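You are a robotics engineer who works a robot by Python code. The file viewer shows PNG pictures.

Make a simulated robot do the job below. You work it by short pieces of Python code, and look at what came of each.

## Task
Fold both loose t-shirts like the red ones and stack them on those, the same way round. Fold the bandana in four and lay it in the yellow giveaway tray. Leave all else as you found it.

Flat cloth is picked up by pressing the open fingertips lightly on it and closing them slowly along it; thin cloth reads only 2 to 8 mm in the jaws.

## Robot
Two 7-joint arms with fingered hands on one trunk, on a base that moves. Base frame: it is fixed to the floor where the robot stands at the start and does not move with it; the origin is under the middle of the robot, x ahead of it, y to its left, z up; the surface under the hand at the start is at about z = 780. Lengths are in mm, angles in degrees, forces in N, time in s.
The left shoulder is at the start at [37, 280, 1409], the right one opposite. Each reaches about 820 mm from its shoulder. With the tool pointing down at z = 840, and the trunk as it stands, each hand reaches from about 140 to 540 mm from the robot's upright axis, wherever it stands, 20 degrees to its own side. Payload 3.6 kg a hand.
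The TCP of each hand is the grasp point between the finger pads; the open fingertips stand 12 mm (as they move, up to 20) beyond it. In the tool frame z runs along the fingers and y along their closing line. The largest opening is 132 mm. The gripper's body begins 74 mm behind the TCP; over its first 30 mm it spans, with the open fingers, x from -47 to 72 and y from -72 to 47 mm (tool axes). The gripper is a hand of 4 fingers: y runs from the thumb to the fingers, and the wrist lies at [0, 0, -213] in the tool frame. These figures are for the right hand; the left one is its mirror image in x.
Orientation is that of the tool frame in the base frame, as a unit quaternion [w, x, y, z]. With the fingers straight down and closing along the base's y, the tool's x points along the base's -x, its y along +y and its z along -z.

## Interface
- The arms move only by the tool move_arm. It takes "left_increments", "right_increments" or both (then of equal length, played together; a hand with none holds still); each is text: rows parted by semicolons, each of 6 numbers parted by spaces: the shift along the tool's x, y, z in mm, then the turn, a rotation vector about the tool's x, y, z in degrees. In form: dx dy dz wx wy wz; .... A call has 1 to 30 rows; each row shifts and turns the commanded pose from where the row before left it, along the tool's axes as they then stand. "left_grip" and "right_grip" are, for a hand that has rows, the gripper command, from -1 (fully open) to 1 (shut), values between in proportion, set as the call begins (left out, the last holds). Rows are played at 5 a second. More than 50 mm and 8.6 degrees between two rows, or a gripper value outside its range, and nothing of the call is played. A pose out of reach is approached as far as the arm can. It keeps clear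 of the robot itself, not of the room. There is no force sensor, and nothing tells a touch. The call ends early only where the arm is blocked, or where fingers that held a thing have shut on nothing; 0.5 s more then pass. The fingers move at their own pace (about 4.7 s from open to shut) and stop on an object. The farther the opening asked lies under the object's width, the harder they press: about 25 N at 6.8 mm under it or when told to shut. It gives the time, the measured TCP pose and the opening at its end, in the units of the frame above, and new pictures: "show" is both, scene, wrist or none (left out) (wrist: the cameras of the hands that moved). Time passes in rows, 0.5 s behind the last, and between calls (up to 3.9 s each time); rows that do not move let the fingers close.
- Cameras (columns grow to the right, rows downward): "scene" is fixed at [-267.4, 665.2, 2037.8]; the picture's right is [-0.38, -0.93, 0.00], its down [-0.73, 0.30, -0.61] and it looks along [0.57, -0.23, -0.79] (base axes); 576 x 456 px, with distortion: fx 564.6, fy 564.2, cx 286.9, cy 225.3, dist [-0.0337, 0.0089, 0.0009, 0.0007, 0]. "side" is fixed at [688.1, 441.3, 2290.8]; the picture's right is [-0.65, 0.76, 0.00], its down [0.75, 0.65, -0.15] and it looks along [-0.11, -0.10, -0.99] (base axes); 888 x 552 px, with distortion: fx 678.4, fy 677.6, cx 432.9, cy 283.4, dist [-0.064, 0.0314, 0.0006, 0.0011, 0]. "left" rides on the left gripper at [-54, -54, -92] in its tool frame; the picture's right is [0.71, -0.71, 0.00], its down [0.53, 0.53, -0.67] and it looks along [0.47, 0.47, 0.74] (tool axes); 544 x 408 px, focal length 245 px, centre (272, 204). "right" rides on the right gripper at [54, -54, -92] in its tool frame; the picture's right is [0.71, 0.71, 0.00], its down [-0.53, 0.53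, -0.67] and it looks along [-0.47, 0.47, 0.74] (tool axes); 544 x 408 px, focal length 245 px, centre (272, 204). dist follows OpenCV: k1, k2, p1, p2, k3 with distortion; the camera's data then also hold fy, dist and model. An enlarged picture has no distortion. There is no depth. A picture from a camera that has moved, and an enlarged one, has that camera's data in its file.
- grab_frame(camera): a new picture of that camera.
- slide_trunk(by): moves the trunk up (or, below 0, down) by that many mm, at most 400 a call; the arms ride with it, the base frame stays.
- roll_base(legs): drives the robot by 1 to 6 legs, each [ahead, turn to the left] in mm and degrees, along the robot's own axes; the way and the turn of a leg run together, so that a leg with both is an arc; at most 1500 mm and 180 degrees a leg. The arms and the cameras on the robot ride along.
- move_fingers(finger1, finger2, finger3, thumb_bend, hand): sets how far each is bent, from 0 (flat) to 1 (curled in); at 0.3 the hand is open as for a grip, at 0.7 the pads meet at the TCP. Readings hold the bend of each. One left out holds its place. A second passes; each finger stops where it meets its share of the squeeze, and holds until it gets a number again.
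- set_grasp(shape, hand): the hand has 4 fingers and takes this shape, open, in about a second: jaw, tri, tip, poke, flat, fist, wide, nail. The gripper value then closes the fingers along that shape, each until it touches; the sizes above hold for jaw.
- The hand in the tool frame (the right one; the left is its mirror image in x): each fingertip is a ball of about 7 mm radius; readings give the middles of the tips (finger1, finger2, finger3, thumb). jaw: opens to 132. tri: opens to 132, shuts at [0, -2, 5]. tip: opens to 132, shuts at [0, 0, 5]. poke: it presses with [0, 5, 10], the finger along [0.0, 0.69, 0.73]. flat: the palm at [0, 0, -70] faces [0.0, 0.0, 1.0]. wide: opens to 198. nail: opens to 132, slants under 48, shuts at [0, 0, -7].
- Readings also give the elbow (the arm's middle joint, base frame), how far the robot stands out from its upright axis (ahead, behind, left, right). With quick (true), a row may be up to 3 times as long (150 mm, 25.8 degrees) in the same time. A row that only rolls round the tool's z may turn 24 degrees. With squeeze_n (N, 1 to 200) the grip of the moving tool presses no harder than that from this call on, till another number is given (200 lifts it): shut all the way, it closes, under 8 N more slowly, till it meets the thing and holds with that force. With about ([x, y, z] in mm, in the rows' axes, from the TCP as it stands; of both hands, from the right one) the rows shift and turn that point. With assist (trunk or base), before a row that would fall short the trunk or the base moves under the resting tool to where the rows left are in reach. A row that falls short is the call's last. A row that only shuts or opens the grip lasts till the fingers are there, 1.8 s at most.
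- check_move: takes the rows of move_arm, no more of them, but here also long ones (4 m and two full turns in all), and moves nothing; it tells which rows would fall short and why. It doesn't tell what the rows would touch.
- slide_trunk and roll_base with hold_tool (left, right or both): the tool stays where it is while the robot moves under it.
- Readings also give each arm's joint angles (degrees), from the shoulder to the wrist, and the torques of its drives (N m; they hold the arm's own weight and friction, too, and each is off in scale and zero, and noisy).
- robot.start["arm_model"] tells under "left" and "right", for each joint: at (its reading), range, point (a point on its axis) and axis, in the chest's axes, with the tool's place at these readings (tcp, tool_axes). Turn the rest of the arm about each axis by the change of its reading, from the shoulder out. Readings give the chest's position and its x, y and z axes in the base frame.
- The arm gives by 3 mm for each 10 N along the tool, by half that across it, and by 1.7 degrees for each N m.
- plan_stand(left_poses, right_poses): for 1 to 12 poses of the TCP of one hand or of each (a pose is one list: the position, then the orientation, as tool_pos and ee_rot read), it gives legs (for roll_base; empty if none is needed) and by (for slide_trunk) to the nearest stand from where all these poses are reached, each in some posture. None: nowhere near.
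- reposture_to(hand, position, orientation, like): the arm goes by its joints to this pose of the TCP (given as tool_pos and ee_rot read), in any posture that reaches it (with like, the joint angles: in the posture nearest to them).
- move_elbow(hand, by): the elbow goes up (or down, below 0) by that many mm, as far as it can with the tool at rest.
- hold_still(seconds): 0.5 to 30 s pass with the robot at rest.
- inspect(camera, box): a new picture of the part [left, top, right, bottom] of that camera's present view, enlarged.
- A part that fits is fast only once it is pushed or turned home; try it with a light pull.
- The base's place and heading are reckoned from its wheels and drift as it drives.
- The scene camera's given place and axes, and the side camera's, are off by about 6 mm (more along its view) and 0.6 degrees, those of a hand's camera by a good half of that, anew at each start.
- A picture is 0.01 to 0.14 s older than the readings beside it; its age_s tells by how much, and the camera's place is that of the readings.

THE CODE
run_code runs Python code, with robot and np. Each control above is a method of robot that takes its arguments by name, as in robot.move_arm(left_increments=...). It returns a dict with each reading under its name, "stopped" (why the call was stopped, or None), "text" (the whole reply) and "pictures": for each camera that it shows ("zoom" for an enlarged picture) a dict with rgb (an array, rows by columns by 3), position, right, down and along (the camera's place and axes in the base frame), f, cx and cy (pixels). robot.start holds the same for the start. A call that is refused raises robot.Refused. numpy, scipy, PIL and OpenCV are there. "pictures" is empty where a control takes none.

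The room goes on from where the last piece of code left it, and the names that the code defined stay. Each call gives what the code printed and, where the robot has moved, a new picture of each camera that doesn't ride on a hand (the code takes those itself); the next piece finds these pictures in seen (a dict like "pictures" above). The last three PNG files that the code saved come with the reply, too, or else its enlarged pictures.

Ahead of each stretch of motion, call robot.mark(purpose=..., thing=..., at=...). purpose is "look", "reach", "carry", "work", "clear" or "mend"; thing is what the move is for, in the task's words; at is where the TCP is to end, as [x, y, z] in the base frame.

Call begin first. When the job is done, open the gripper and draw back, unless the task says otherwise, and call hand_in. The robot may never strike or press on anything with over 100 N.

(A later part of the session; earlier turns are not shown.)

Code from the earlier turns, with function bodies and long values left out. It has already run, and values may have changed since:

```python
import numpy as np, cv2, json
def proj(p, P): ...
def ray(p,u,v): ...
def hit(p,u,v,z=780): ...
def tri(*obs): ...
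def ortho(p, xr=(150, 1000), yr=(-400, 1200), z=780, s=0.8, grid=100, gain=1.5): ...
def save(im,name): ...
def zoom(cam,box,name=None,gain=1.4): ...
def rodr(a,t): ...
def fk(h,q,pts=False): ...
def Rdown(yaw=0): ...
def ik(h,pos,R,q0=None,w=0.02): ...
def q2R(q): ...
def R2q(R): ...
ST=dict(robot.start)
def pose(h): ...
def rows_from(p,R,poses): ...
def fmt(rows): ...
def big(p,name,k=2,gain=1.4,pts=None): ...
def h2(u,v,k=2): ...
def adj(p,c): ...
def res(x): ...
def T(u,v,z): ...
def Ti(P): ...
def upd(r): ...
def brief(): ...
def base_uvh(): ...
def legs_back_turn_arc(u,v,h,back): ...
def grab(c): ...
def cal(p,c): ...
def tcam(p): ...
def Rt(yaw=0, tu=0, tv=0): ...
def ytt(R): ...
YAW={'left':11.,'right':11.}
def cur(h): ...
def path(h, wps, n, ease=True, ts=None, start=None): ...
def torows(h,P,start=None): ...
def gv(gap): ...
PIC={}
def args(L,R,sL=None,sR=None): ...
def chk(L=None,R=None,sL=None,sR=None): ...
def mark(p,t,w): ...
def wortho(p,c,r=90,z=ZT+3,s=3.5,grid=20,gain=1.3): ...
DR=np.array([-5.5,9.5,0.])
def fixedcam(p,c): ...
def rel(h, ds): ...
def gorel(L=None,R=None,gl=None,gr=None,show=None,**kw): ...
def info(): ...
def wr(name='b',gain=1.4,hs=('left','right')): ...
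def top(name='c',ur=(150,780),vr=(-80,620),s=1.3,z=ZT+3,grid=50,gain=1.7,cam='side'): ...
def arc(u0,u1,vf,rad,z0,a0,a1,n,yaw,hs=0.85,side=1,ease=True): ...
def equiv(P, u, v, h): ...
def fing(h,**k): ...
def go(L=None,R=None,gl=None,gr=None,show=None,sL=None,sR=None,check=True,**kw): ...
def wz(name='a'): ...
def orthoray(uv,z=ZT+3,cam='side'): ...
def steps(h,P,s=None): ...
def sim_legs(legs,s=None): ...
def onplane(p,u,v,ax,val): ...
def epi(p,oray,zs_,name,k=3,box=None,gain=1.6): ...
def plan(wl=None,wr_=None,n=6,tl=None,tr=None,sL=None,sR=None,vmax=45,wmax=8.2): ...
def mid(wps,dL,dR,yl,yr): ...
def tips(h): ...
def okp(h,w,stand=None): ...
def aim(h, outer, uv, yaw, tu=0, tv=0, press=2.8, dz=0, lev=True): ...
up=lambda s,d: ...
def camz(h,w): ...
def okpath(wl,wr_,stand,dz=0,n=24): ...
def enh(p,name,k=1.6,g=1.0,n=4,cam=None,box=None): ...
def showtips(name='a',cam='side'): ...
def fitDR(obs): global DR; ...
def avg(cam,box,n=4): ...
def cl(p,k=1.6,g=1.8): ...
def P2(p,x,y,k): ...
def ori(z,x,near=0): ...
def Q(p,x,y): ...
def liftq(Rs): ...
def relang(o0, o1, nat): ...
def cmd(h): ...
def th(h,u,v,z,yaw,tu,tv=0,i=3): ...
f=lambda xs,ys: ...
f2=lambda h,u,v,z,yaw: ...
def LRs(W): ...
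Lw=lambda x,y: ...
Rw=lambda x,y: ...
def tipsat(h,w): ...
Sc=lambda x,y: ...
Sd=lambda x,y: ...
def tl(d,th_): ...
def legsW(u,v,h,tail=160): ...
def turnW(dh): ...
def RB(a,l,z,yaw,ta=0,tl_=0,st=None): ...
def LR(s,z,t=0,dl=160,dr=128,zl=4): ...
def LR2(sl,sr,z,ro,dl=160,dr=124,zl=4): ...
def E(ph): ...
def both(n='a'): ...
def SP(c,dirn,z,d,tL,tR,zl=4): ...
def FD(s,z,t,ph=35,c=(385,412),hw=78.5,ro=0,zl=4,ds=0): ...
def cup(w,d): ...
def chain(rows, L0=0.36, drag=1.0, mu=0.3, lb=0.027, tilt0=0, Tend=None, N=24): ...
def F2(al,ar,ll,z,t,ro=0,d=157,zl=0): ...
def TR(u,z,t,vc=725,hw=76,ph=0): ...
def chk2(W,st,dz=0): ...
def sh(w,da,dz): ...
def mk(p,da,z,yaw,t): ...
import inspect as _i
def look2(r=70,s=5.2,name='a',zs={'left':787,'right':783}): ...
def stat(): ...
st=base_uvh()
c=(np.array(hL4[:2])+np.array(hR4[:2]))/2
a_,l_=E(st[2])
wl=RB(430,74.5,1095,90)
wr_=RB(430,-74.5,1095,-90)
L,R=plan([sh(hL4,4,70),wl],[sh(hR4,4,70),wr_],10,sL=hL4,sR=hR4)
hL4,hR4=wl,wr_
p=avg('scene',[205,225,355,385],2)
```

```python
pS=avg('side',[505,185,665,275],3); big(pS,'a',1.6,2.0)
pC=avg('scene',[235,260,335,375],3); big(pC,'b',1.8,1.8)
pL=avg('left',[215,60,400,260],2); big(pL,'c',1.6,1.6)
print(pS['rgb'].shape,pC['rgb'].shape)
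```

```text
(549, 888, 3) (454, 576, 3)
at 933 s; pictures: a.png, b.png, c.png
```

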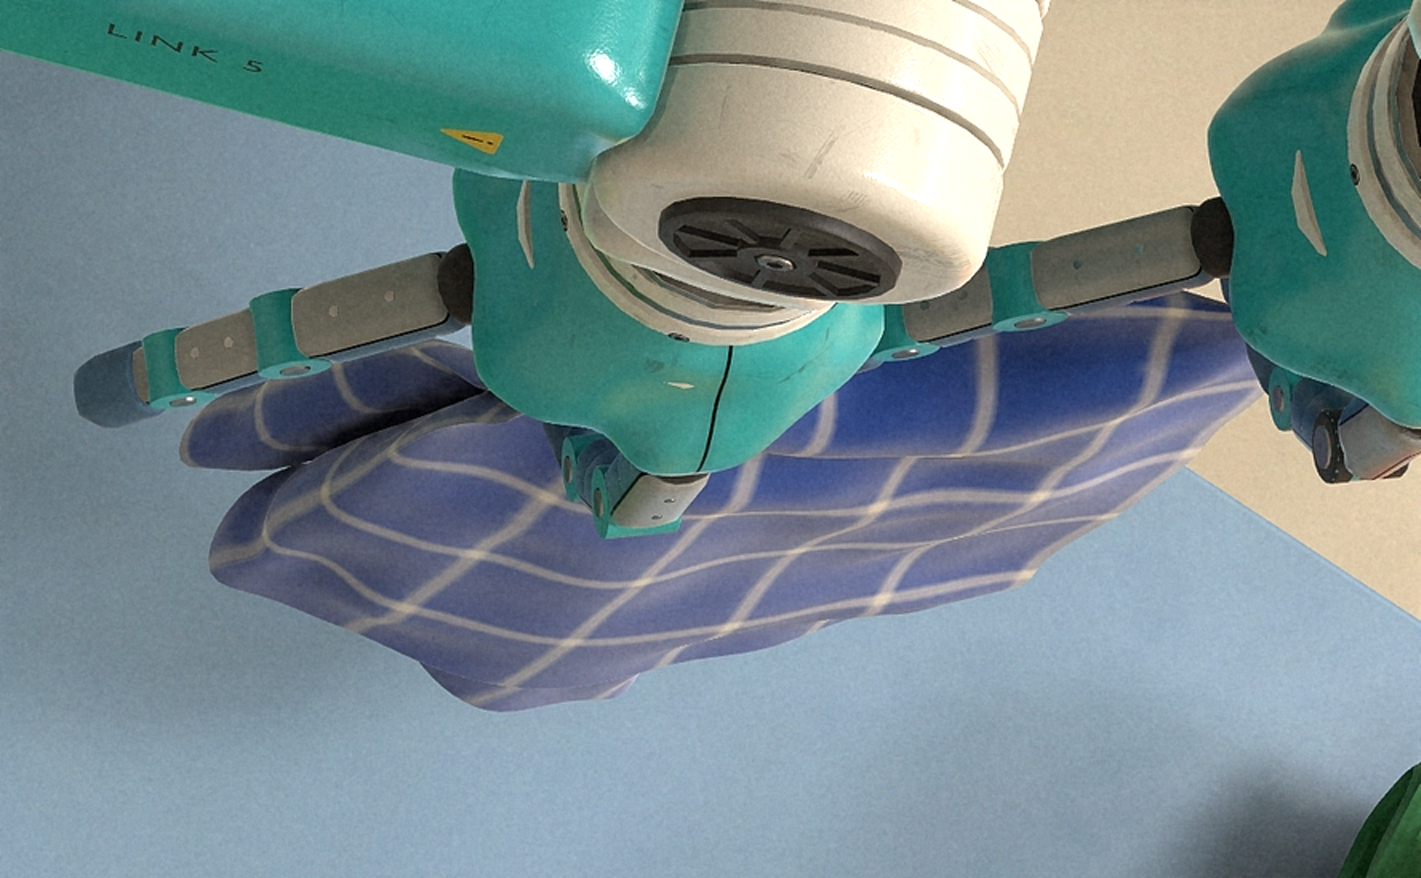

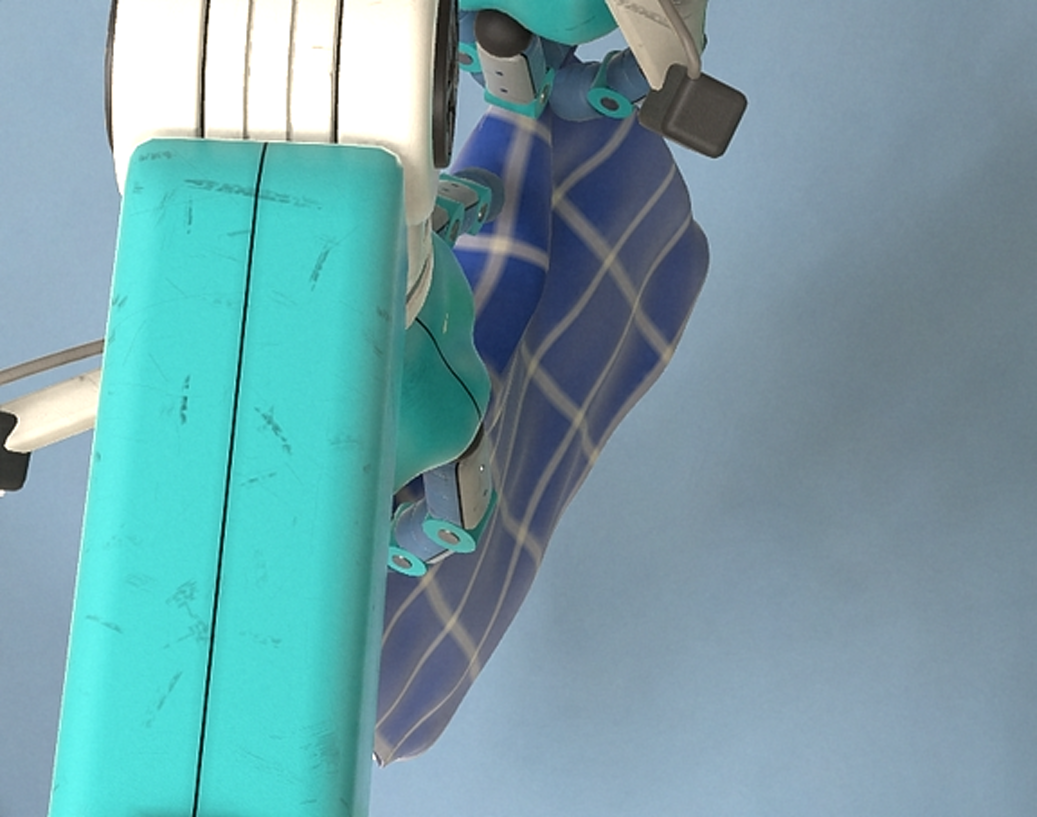

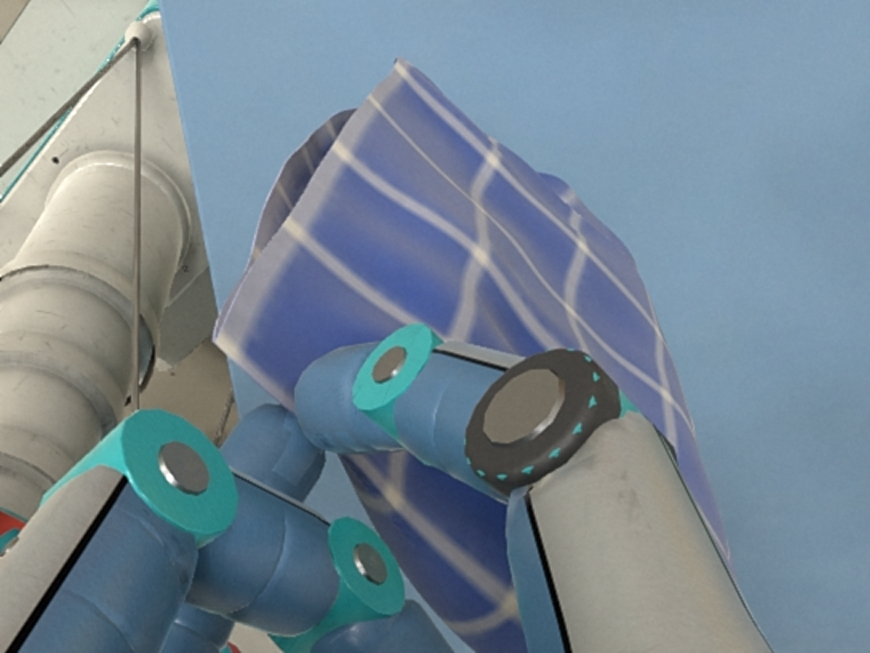

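```python
u0,v0,h0=base_uvh(); W0=np.array([u0,v0])+54*E(h0)[0]
def endW(legs):
    s=(W0[0],W0[1],h0); out=[]
    for l in legs:
        s=sim_legs([l],s); out.append((np.round(s,0),np.round(s[:2]-54*E(s[2])[0],0)))
    return out
for legs in([[-130,55],[365,0],[215,-88]],[[-125,55],[375,0],[225,-88]]):
    print(legs); [print('  ',o) for o in endW(legs)]
wl=RB(450,74.5,1150,90,20); wr_=RB(450,-74.5,1150,-90,20)
L,R=plan([wl],[wr_],4,sL=hL4,sR=hR4); print(chk(L,R,hL4,hR4))
for st in[(10,610,5),(20,620,5),(20,640,3),(0,600,7)]:
    W=[TR(560,1140,35,hw=74.5),TR(760,1000,55,hw=74.5),TR(700,900,35,hw=74.5),TR(640,830,14,hw=74.5),TR(630,800,10,hw=74.5)]
    print(st,chk2(W,st))
```

```text
[[-130, 55], [365, 0], [215, -88]]
   (array([-41., 108.,  93.]), array([-37.,  54.]))
   (array([-62., 472.,  93.]), array([-59., 418.]))
   (array([ 64., 620.,   5.]), array([ 10., 615.]))
[[-125, 55], [375, 0], [225, -88]]
   (array([-39., 112.,  93.]), array([-35.,  58.]))
   (array([-61., 487.,  93.]), array([-58., 433.]))
   (array([ 71., 641.,   5.]), array([ 18., 636.]))
True
(10, 610, 5) ok
(20, 620, 5) ok
(20, 640, 3) ok
(0, 600, 7) ok
at 933 s; pictures: scene, side
```

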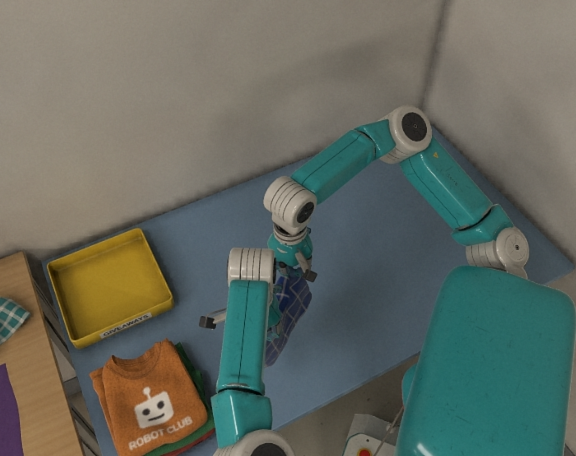

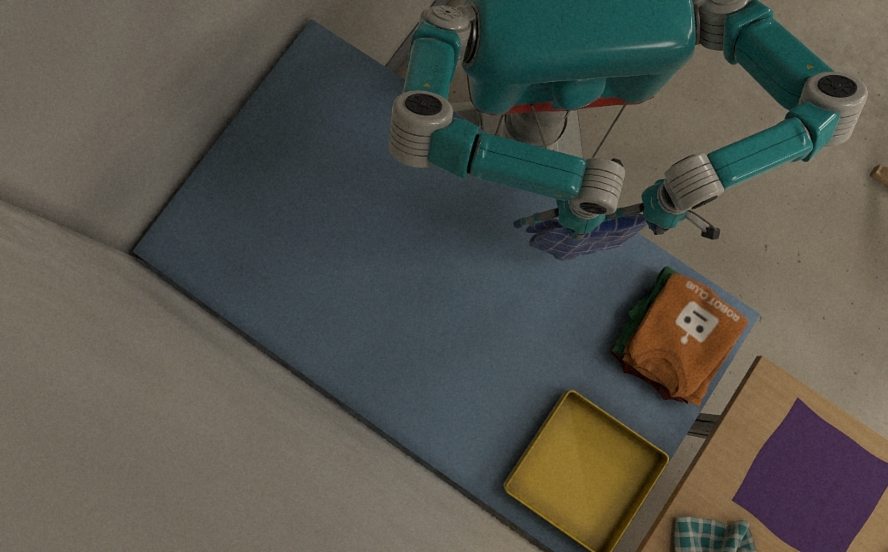

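```python
p=fixedcam(grab('side'),'side')
for z in(0,450,800): print(z,hit(p,880,175,z).round(0))
z_=zoom('side',[700,0,888,360],'a',1.8)
print(ST['stands out'],Ti(ST['left_elbow']),Ti(ST['right_elbow']))
```

```text
0 [-775. 1258.    0.]
450 [-480. 1080.  450.]
800 [-250.  942.  800.]
[510.0, 260.0, 400.0, 400.0] [   3.94  646.69 1263.2 ] [ 410.62  113.36 1281.9 ]
at 933 s; pictures: a.png
```

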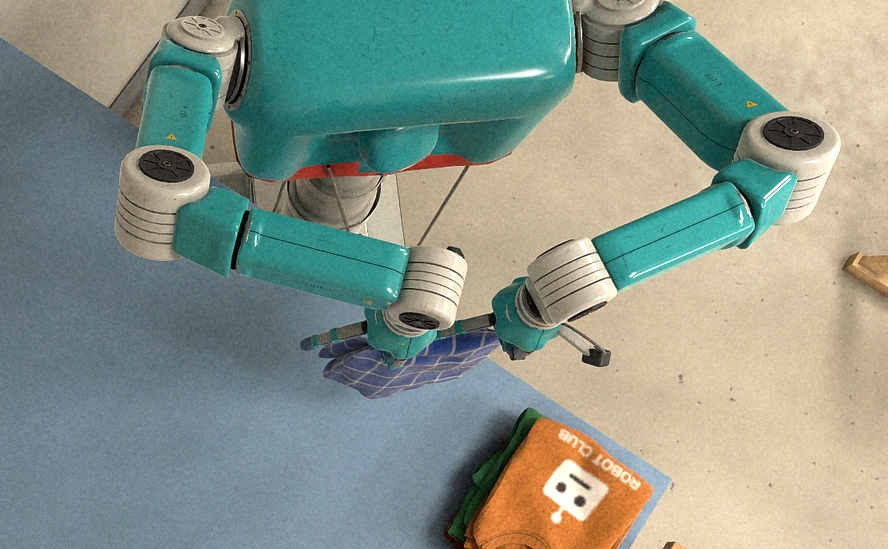

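```python
mark('carry','bandana',wl)
go(L,R,sL=hL4,sR=hR4)
tgt=RB(450,74.5,1150,90,20,st=(15,620,5)); mark('carry','bandana',tgt)
r=upd(robot.roll_base(legs=[[-130,55],[345,0]])); print(r['stopped'],[k for k in r if k not in robot.start],base_uvh())
for h in('left','right'): YAW[h]+=55; YAW[h]=cur(h)[3]; print(np.round(cur(h),1),ST[h+'_fingertips'][1],ST[h+'_fingertips'][3])
PIC['left']=grab('left');PIC['right']=grab('right'); wr('b')
```

```text
None [] [-79.83 417.75  92.61]
[-179.3  860.3 1149.7  182.8   -0.9   20.1] [0.6, 7.7, 3.6] [1.0, -4.5, 3.3]
[ -30.   867.2 1150.2    3.    -1.3   20.2] [0.1, 11.2, 6.6] [-0.3, -4.2, 3.3]
at 941 s; pictures: scene, side, b.png
```

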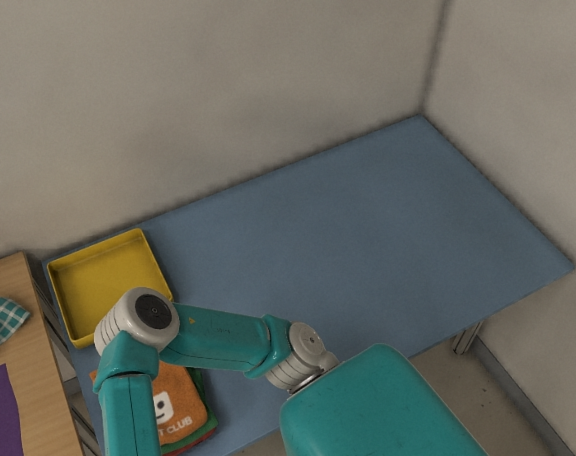

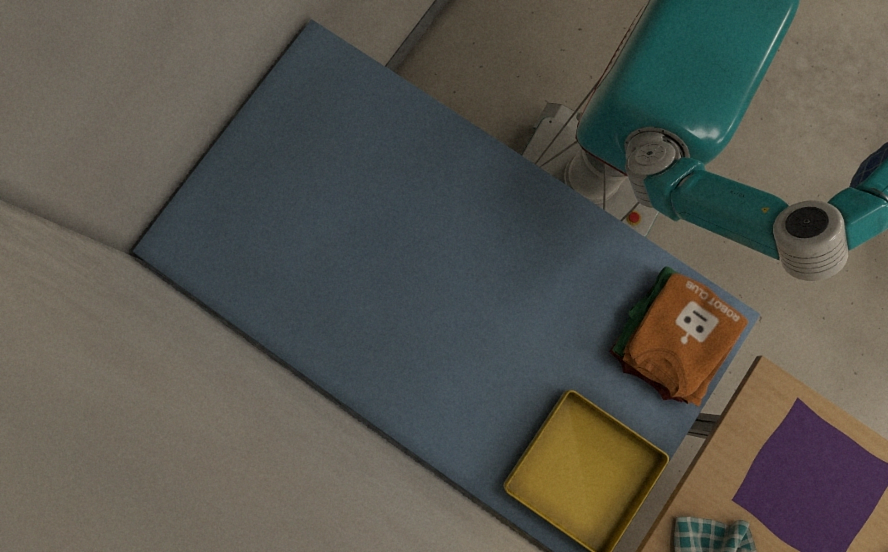

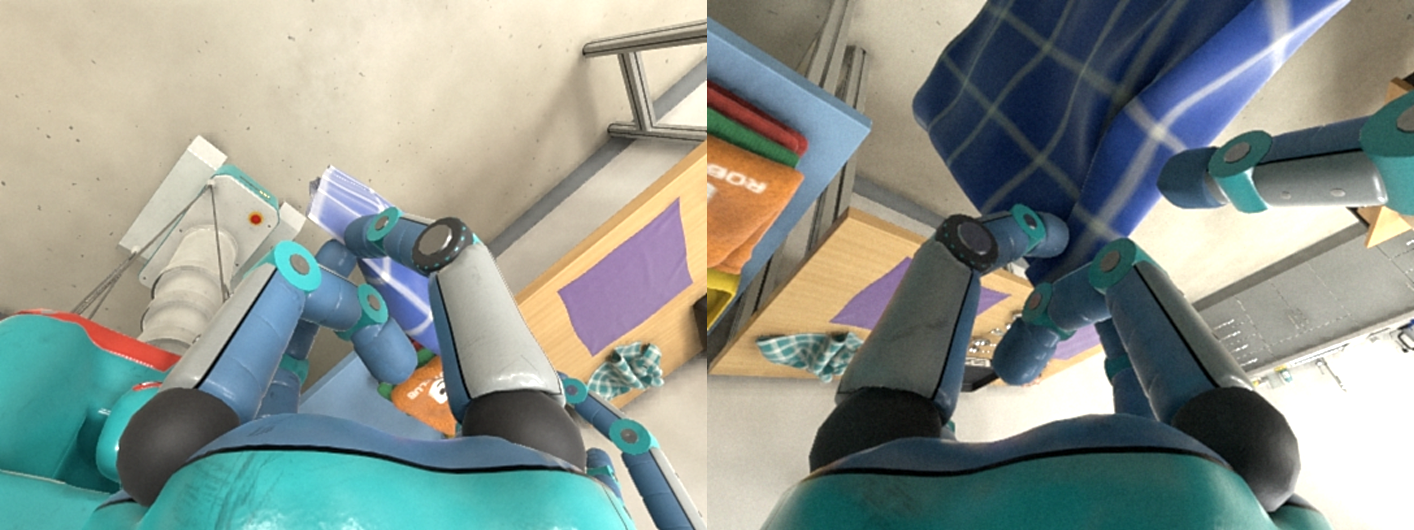

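```python
r=upd(robot.roll_base(legs=[[240,-87.6]])); print(r['stopped'],[k for k in r if k not in robot.start],base_uvh())
for h in('left','right'): YAW[h]-=87.6; YAW[h]=cur(h)[3]; print(np.round(cur(h),1),ST[h+'_fingertips'][1],ST[h+'_fingertips'][3])
PIC['left']=grab('left');PIC['right']=grab('right'); wr('b')
top('a',ur=(180,880),vr=(480,920),s=1.4,z=830)
```

```text
None ['cut short'] [ 61.85 641.93   4.91]
[ 503.1  750.6 1150.    94.6   20.     1.6] [0.6, 7.7, 3.6] [1.0, -4.5, 3.3]
[ 514.3  601.3 1150.2  -85.1   20.1    1.9] [0.1, 11.2, 6.6] [-0.3, -4.2, 3.3]
at 949 s; pictures: scene, side, b.png, a.png
```

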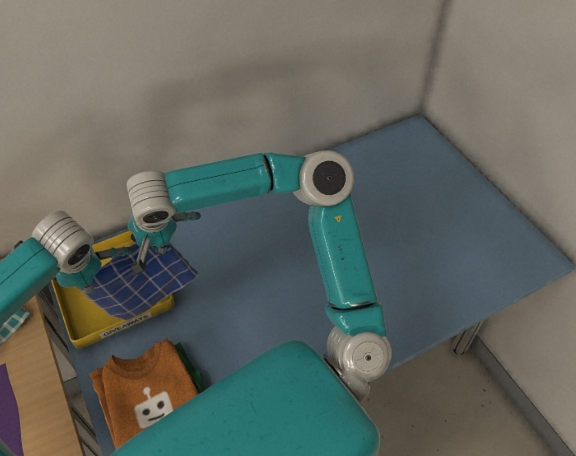

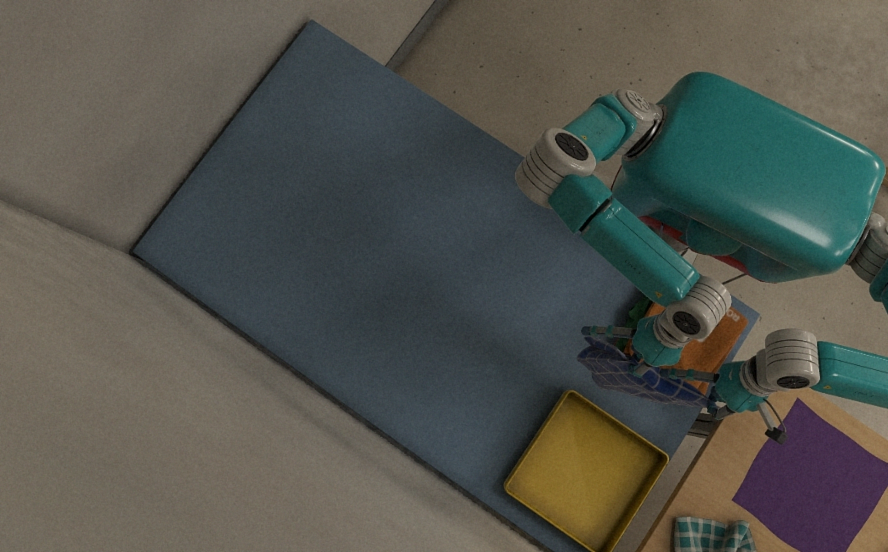

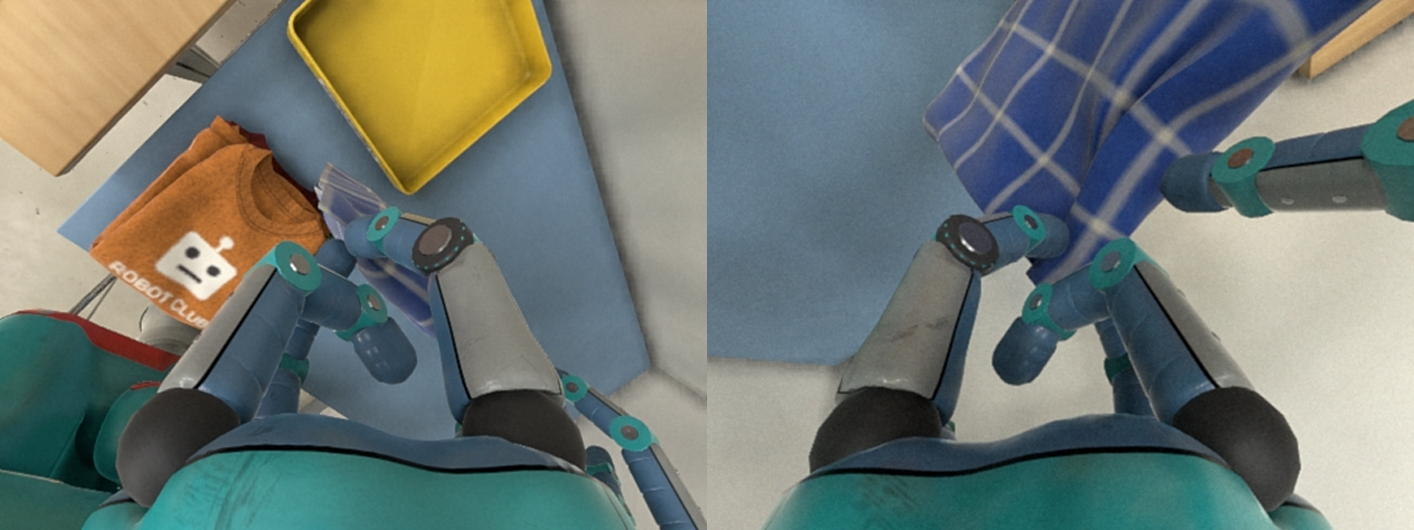

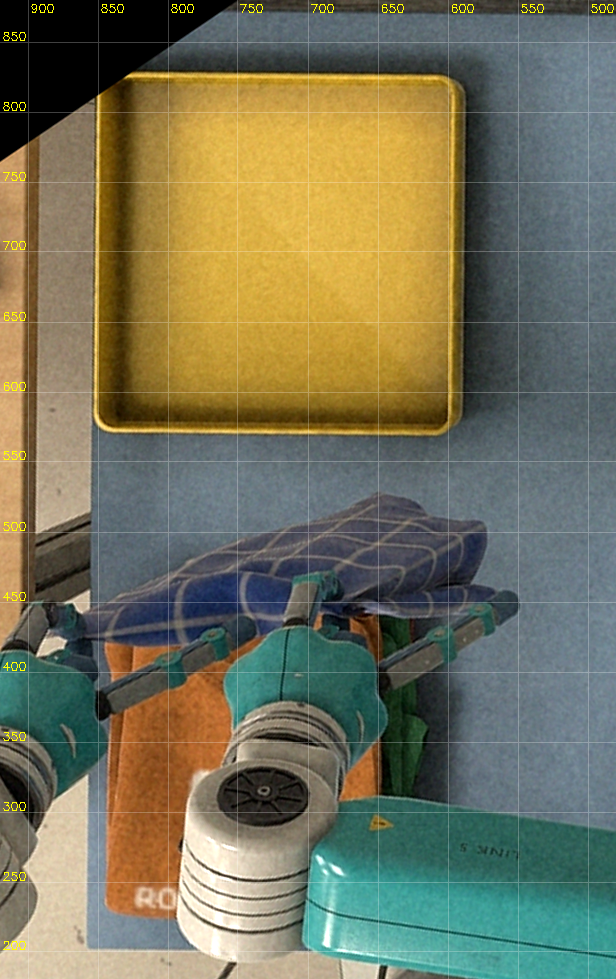

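```python
print(r['cut short']); print(r['text'][:300])
print(DR)
t=tips('right')[2]; t2=tips('left')[2]
p0=fixedcam(grab('side'),'side'); ims=[];PP=[]
for tt in(t,t2):
    c=proj(p0,np.array([tt]))[0]; p=fixedcam(zoom('side',[int(c[0]-50),int(c[1]-35),int(c[0]+50),int(c[1]+35)]),'side'); PP.append(p)
    im=np.ascontiguousarray(np.clip(p['rgb']*1.9,0,255).astype(np.uint8)); q=proj(p,np.array([tt]))[0]; cv2.circle(im,(int(q[0]),int(q[1])),4,(255,0,0),-1); ims.append(im); print(tt,q,im.shape)
save(np.vstack(ims),'a')
```

```text
leg 1
time: 947.4
left_tool_pos: [429.0, 795.3, 1150.0]
left_ee_rot: [-0.134, 0.755, -0.632, 0.112]
left_finger_gap: 30.1
left_shape: fingers
left_bend: [1.0, 0.7, 0.0, 0.7]
left_fingertips: [[17.6, -0.7, -38.9], [0.6, 7.7, 3.6], [97.5, 0.2, -11.7], [1.0, -4.5, 3.3]]
left_joint angles: [128.5, 47.1, -79.5
[ -0.47 -15.84  -0.88]
[ 518.72  502.96 1159.53] [444.33 276.15] (549, 888, 3)
[ 506.78  653.12 1160.89] [444.61 280.13] (549, 888, 3)
at 950 s; pictures: a.png
```

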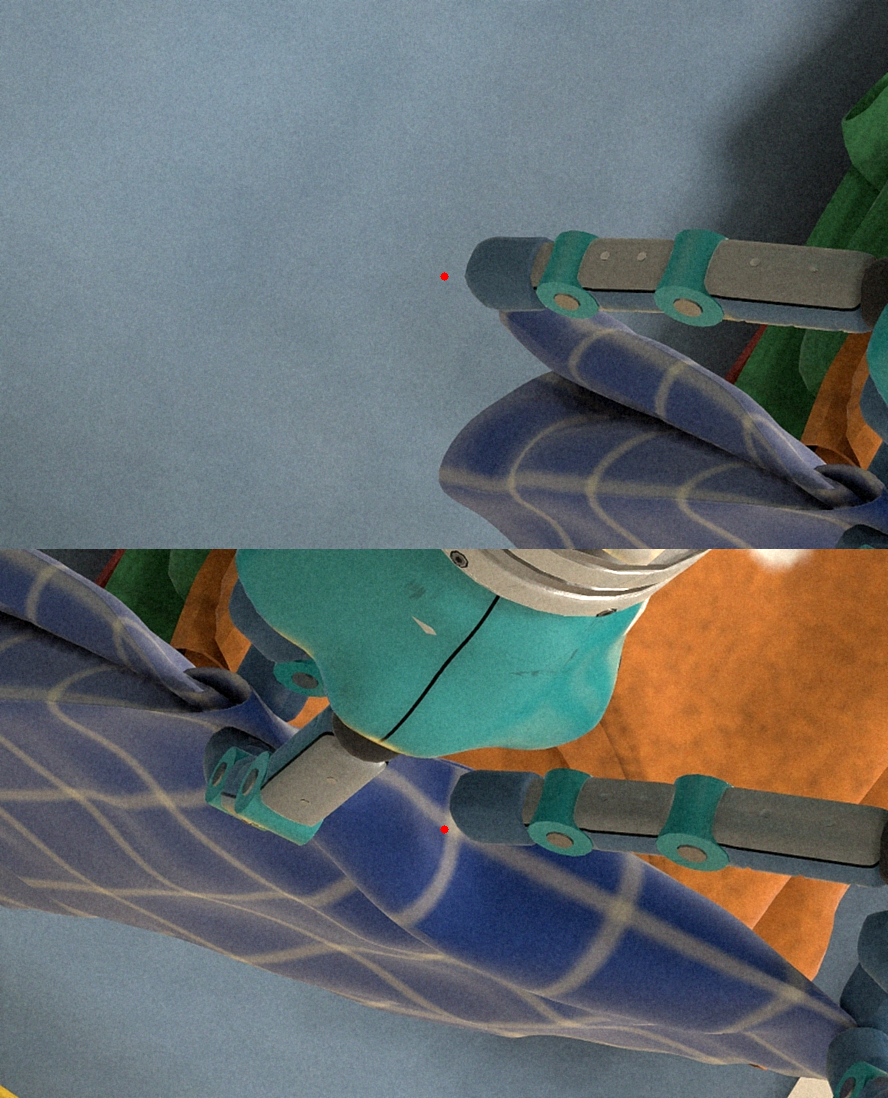

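```python
d1=t[:2]-hit(PP[0],495,273,t[2])[:2]; d2=t2[:2]-hit(PP[1],480,256,t2[2])[:2]; print(d1,d2)
DR=np.array(DR,float); DR[:2]+=(d1+d2)/2; print(DR)
im1=top(None,ur=(540,880),vr=(550,890),s=2.0,z=830,gain=1.4)
p=grab('left'); im2=ortho(tcam(p),xr=(540,880),yr=(550,890),z=830,s=2.0,grid=50,gain=1.0)
save(np.hstack([im1,im2]),'a')
pC=avg('scene',[60,215,230,350],3); big(pC,'b',1.8,1.8)
```

```text
[ 6.73 -8.63] [ 8.69 -3.63]
[  7.24 -21.97  -0.88]
at 950 s; pictures: a.png, b.png
```

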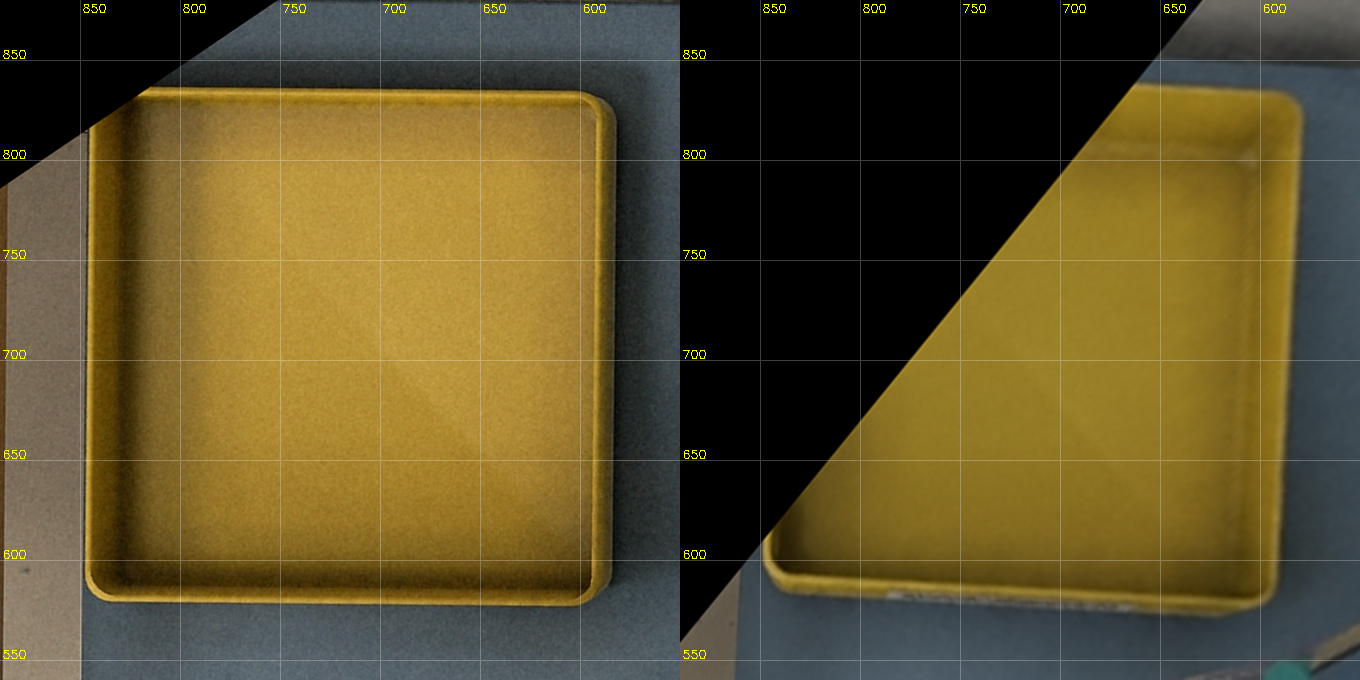

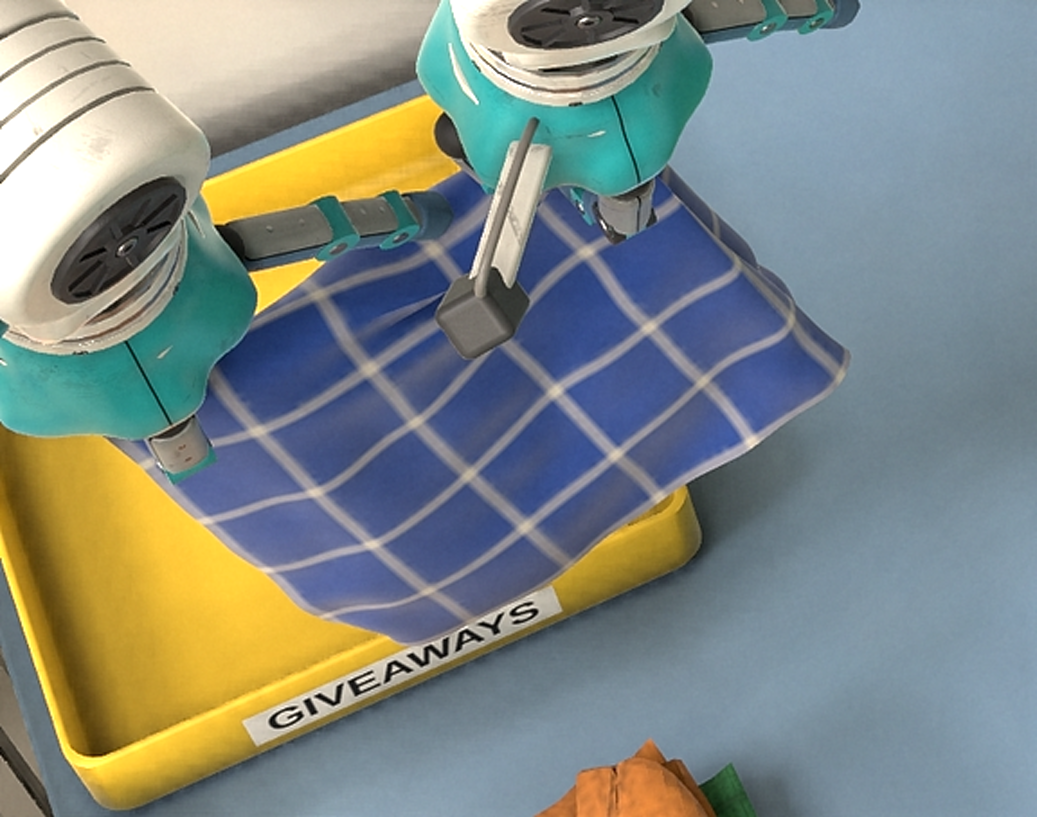

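```python
pS=avg('side',[565,315,725,420],3); big(pS,'a',1.6,2.0)
pR=avg('right',[150,0,420,200],2); big(pR,'b',1.6,1.8)
pL=avg('left',[215,100,350,270],2); big(pL,'c',1.6,1.3)
```

```text
at 950 s; pictures: a.png, b.png, c.png
```

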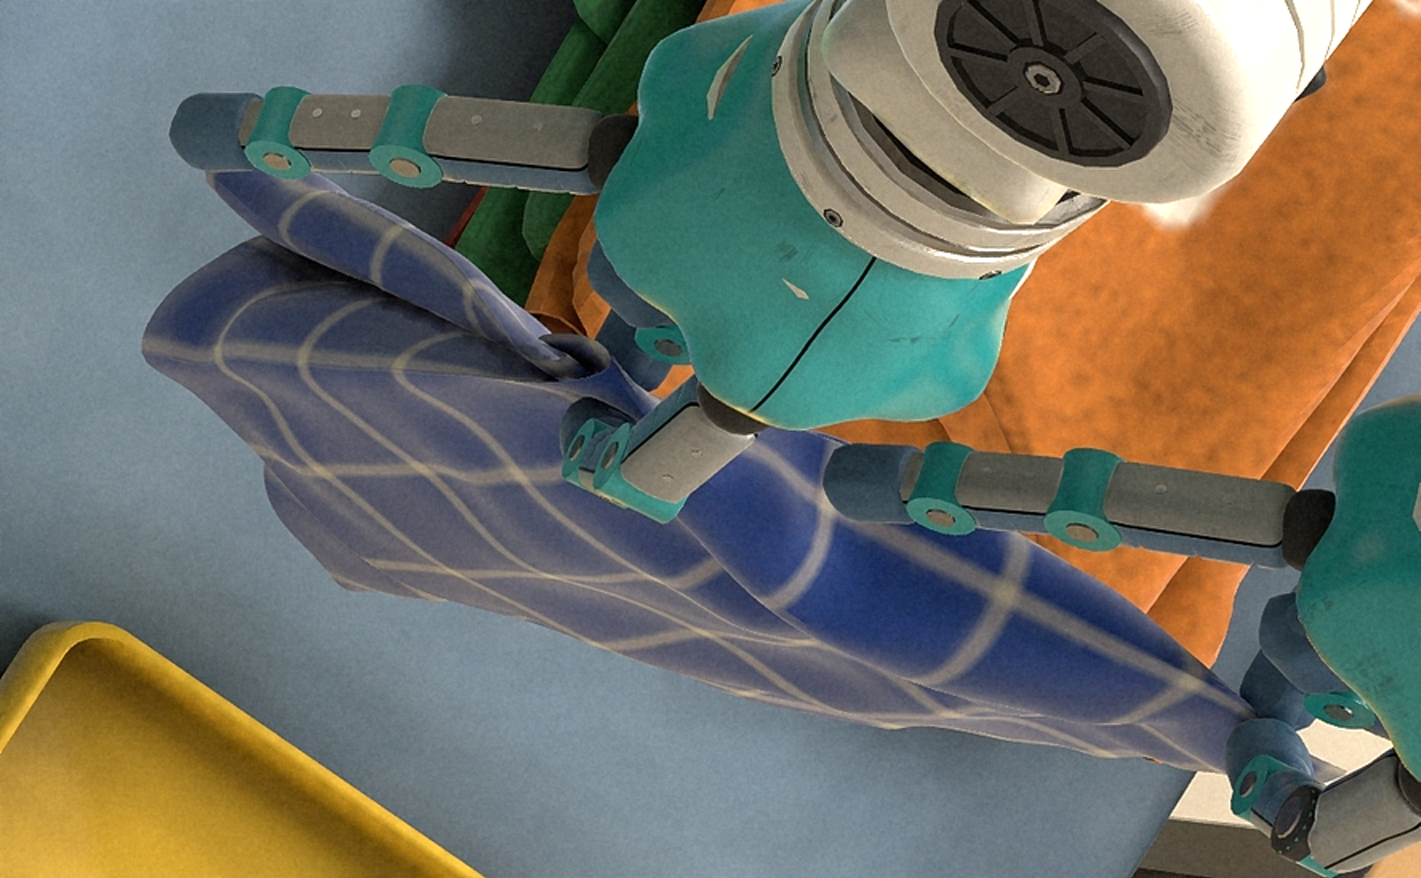

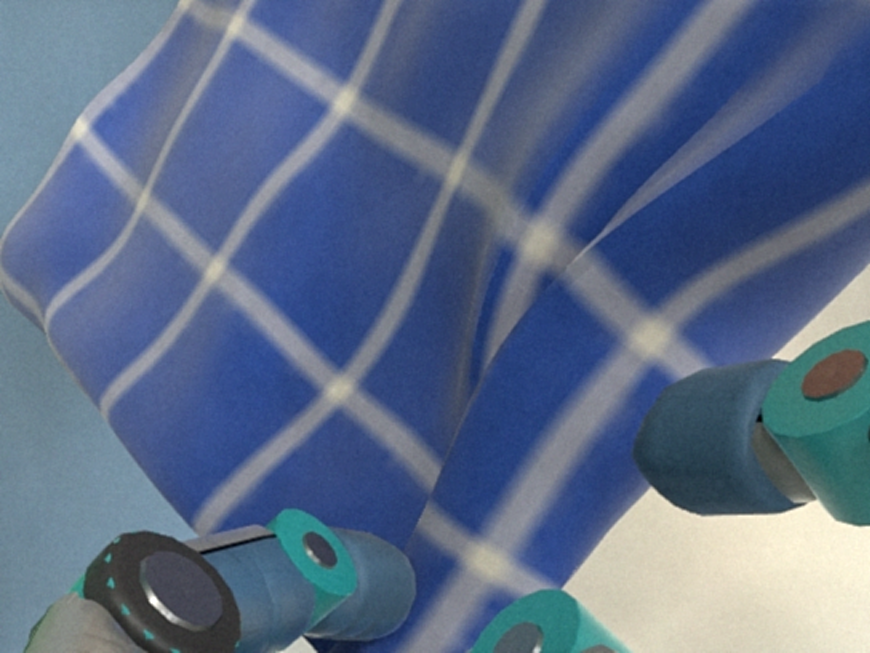

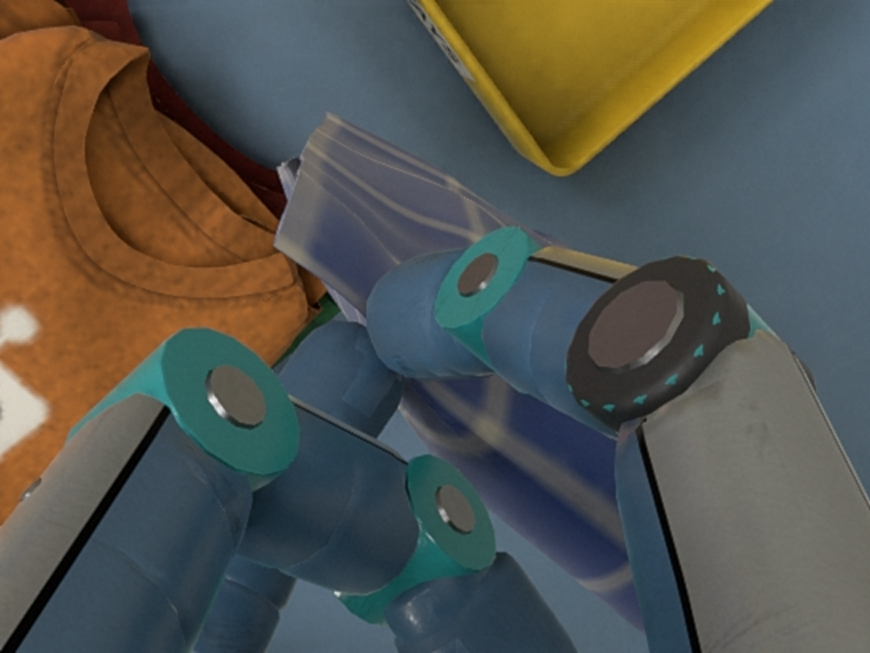

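```python
print(tri((pR,3/1.6,268/1.6),(pC,847/1.8,367/1.8),(pS,207/1.6,178/1.6)))
print(tri((pL,328/1.6,115/1.6),(pS,1150/1.6,760/1.6)), hit(pC,405/1.8,645/1.8,950), hit(pL,328/1.6,115/1.6,960))
for z in(960,980): print(hit(pS,143/1.6,345/1.6,z),hit(pS,340/1.6,588/1.6,z))
print(cur('left'),cur('right'))
```

```text
(array([493.2 , 535.93, 992.65]), [5.28952638093238, 2.8364546164251596, 3.154677273584822])
(array([ 510.92,  757.91, 1076.66]), [7.198980809393092, 7.198980809393105]) [489.8  717.83 950.  ] [518.25 730.06 960.  ]
[532.25 549.09 960.  ] [554.27 617.68 960.  ]
[535.29 546.05 980.  ] [556.98 613.61 980.  ]
[ 503.07  750.64 1150.     94.65   20.05    1.65] [ 514.34  601.28 1150.2   -85.1    20.14    1.93]
at 950 s; pictures: none, as the robot has not moved
```

```python
def LY(uc,zc,phi,tu,vc=722,k=16.5,hw=72.5,tvL=None,tvR=None):
    d=np.array([np.sin(np.radians(phi)),0,np.cos(np.radians(phi))]); m=np.array([uc,vc,zc],float)
    yaw=-13*d[0]; tv=13*d[2]
    a=m+k*d+[0,hw,0]; b=m-k*d-[0,hw,0]
    return [*a,90+yaw,tu,tv if tvL is None else tvL],[*b,yaw-90,tu,tv if tvR is None else tvR]
for tl_,tr_,tvr in[(25,25,15),(30,30,15),(30,30,10),(35,35,10),(25,30,20),(20,25,25)]:
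    W=[LY(522,1060,0,14),LY(528,978,0,10),LY(620,962,15,12),LY(680,915,45,18,tvR=10),LY(730,860,70,tl_-5,tvR=tvr),LY(785,810,88,tl_,tvR=tvr)]
    W[-1][1][4]=tr_
    L,R=plan([w[0] for w in W],[w[1] for w in W],24)
    t_=robot.check_move(**args(L,R))['text']
    print(tl_,tr_,tvr,len(L),'ok' if 'fall short' not in t_ else [l[:200] for l in t_.split('\n') if 'fall short' in l])
```

```text
25 25 15 24 ['left hand would fall short: row 20, 21, 22, 23, 24 (row 20: joint 7 at its end (1 is at the shoulder); short by 4.0 mm and 0.0 degrees; the last pose is in reach with the trunk moved by -150.0 mm; wit']
30 30 15 24 ['left hand would fall short: row 22, 23, 24 (row 22: joint 7 at its end (1 is at the shoulder); short by 3.0 mm and 0.0 degrees; the last pose is in reach with the trunk moved by -100.0 mm; with assist']
30 30 10 24 ['left hand would fall short: row 22, 23, 24 (row 22: joint 7 at its end (1 is at the shoulder); short by 3.0 mm and 0.0 degrees; the last pose is in reach with the trunk moved by -100.0 mm; with assist']
35 35 10 24 ['left hand would fall short: row 24 (row 24: the arm is stretched; short by 4.0 mm and 0.0 degrees; the last pose is in reach with the trunk moved by -50.0 mm; with assist the robot looks for a place f']
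25 30 20 24 ['left hand would fall short: row 20, 21, 22, 23, 24 (row 20: joint 7 at its end (1 is at the shoulder); short by 4.0 mm and 0.0 degrees; the last pose is in reach with the trunk moved by -150.0 mm; wit']
20 25 25 24 ['left hand would fall short: row 19, 20, 21, 22, 23 (row 19: joint 7 at its end (1 is at the shoulder); short by 12.0 mm and 1.0 degrees; no clear posture reaches the last pose from here; it does with ']
at 950 s; pictures: scene, side
```

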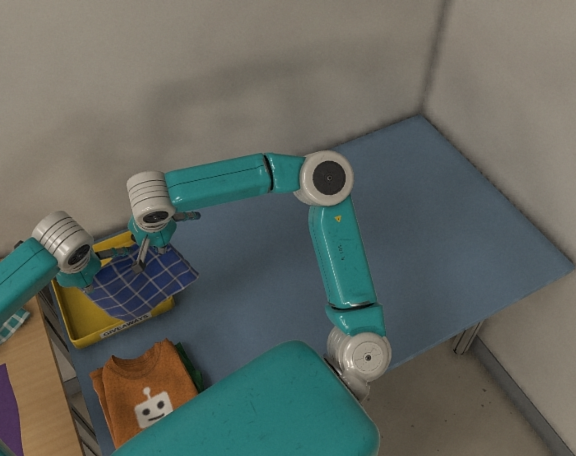

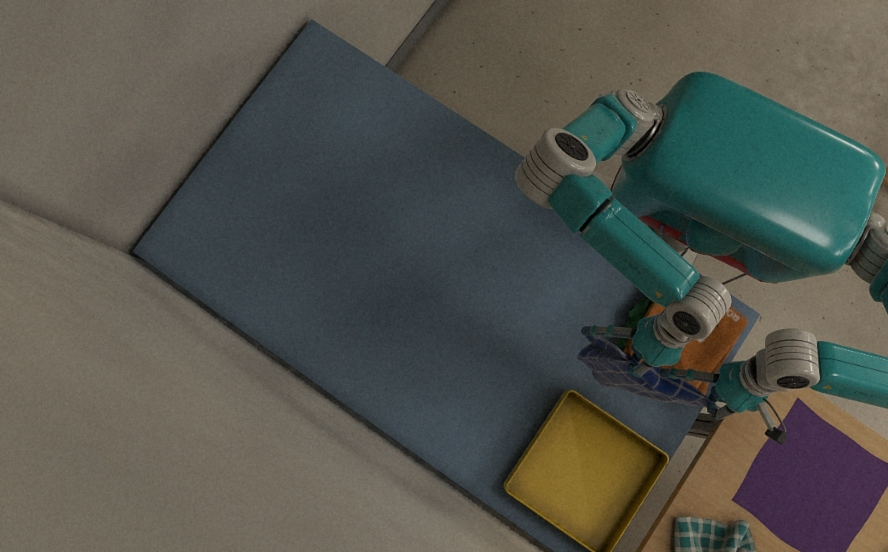

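```python
def tst(h,wps,n=20):
    P=path(h,wps,n); t_=robot.check_move(**args(P if h=='left' else None,P if h=='right' else None))['text']
    return 'ok' if 'fall short' not in t_ else [l[l.find('short:')+6:][:100] for l in t_.split('\n') if 'fall short' in l][0]
W=[LY(528,978,0,10),LY(680,915,45,24)]
for tu in(30,34,38,42):
    for tv,yaw in((0,77),(-10,77),(-10,88),(-18,88)):
        print('L',tu,tv,yaw,tst('left',[W[0][0],W[1][0],[800,794,808,yaw,tu,tv]]))
for tu in(15,20,25):
    for tv,yaw in((5,-103),(15,-103)):
        print('R',tu,tv,yaw,tst('right',[W[0][1],W[1][1],[770,650,808,yaw,tu,tv]]))
```

```text
L 30 0 77  row 19, 20 (row 19: joint 7 at its end (1 is at the shoulder); short by 14.0 mm and 1.0 degrees; th
L 30 -10 77  row 19, 20 (row 19: joint 7 at its end (1 is at the shoulder); short by 5.0 mm and 1.0 degrees; the
L 30 -10 88  row 19, 20 (row 19: the arm is stretched; short by 5.0 mm and 1.0 degrees; the last pose is in reac
L 30 -18 88  row 20 (row 20: joint 7 at its end (1 is at the shoulder); short by 14.0 mm and 3.0 degrees; the la
L 34 0 77  row 20 (row 20: the arm is stretched; short by 9.0 mm and 1.0 degrees; the last pose is in reach wi
L 34 -10 77 ok
L 34 -10 88 ok
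L 34 -18 88 ok
L 38 0 77 ok
L 38 -10 77 ok
L 38 -10 88 ok
L 38 -18 88 ok
L 42 0 77 ok
L 42 -10 77 ok
L 42 -10 88 ok
L 42 -18 88 ok
R 15 5 -103  row 8, 9, 10, 11, 12, 13, 14, 15, 16, 17, 18, 19, 20 (row 8: the arm would meet the other arm; shor
R 15 15 -103  row 8, 9, 10, 11, 12, 13, 14, 15, 16, 17, 18, 19, 20 (row 8: the arm would meet the other arm; shor
R 20 5 -103  row 8, 9, 10, 11, 12, 13, 14, 15, 16, 17, 18, 19, 20 (row 8: the arm would meet the other arm; shor
R 20 15 -103  row 8, 9, 10, 11, 12, 13, 14, 15, 16, 17, 18, 19, 20 (row 8: the arm would meet the other arm; shor
R 25 5 -103  row 8, 9, 10, 11, 12, 13, 14, 15, 16, 17, 18, 19, 20 (row 8: the arm would meet the other arm; shor
R 25 15 -103  row 8, 9, 10, 11, 12, 13, 14, 15, 16, 17, 18, 19, 20 (row 8: the arm would meet the other arm; shor
at 950 s; pictures: scene, side
```

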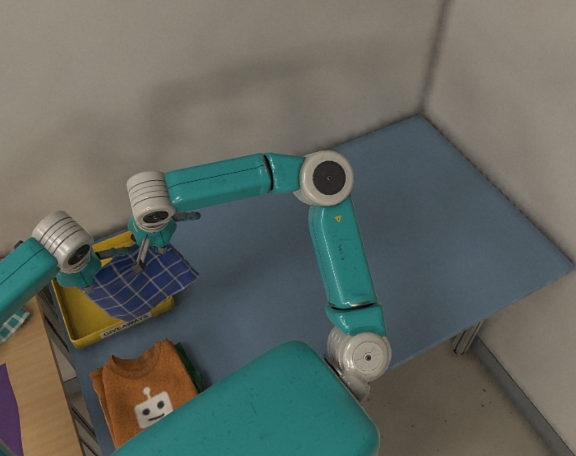

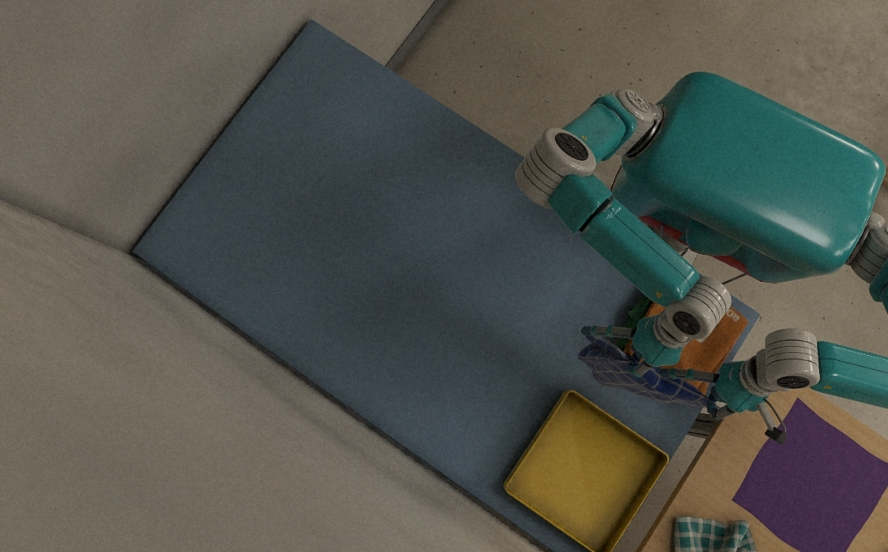

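```python
W=[LY(520,1070,0,16,vc=705,k=10,hw=73.7,tvL=7,tvR=7),LY(530,980,0,12,tvL=9,tvR=9),LY(615,962,15,16,tvL=7,tvR=7),LY(680,918,45,24,tvL=2,tvR=4),LY(722,872,65,30,tvL=-3,tvR=2)]
Wf=LY(785,812,88,35,tvL=-8,tvR=0); Wf[1][4]=32
L,R=plan([w[0] for w in W]+[Wf[0]],[w[1] for w in W]+[Wf[1]],28); print(chk(L,R))
L,R=plan([w[0] for w in W],[w[1] for w in W],22)
print(np.round(np.linalg.norm(L[:,:3]-R[:,:3],axis=1),0)); print(np.round((L[:,:3]+R[:,:3])/2,0)[::2])
mark('carry','bandana',W[-1][0])
go(L,R,show='wrist'); hL4,hR4=W[-1]
stat(); wr('b'); top('a',ur=(480,880),vr=(520,900),s=2.0,z=800,gain=1.5)
pC=avg('scene',[30,205,220,365],2); big(pC,'c',1.8,1.6)
```

```text
True
[150. 151. 152. 152. 152. 152. 152. 152. 149. 148. 150. 153. 152. 150. 150. 149. 149. 149. 149. 149. 149. 149.]
[[ 510.  680. 1142.]
 [ 514.  690. 1118.]
 [ 518.  700. 1087.]
 [ 522.  711. 1045.]
 [ 527.  720.  997.]
 [ 547.  722.  974.]
 [ 599.  722.  965.]
 [ 642.  722.  948.]
 [ 675.  722.  922.]
 [ 699.  722.  899.]
 [ 716.  722.  880.]]
left [736.3 794.1 879.2  78.4  29.8  -2.7] [737.  794.5 879.   78.2  30.   -3. ] [-0.3, 5.2, 3.0] [0.7, -4.3, 3.7] 29.8
[[733.4 795.3 874. ]
 [741.6 792.5 878.1]]
right [ 706.2  650.   865.2 -101.7   30.     2.1] [ 707.   649.5  865.  -101.8   30.     2. ] [0.1, 11.2, 6.6] [-0.3, -4.2, 3.3] 30.1
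[[719.  647.9 864.9]
 [704.2 650.7 860.3]]
at 955 s; pictures: scene, side, b.png, a.png, c.png
```

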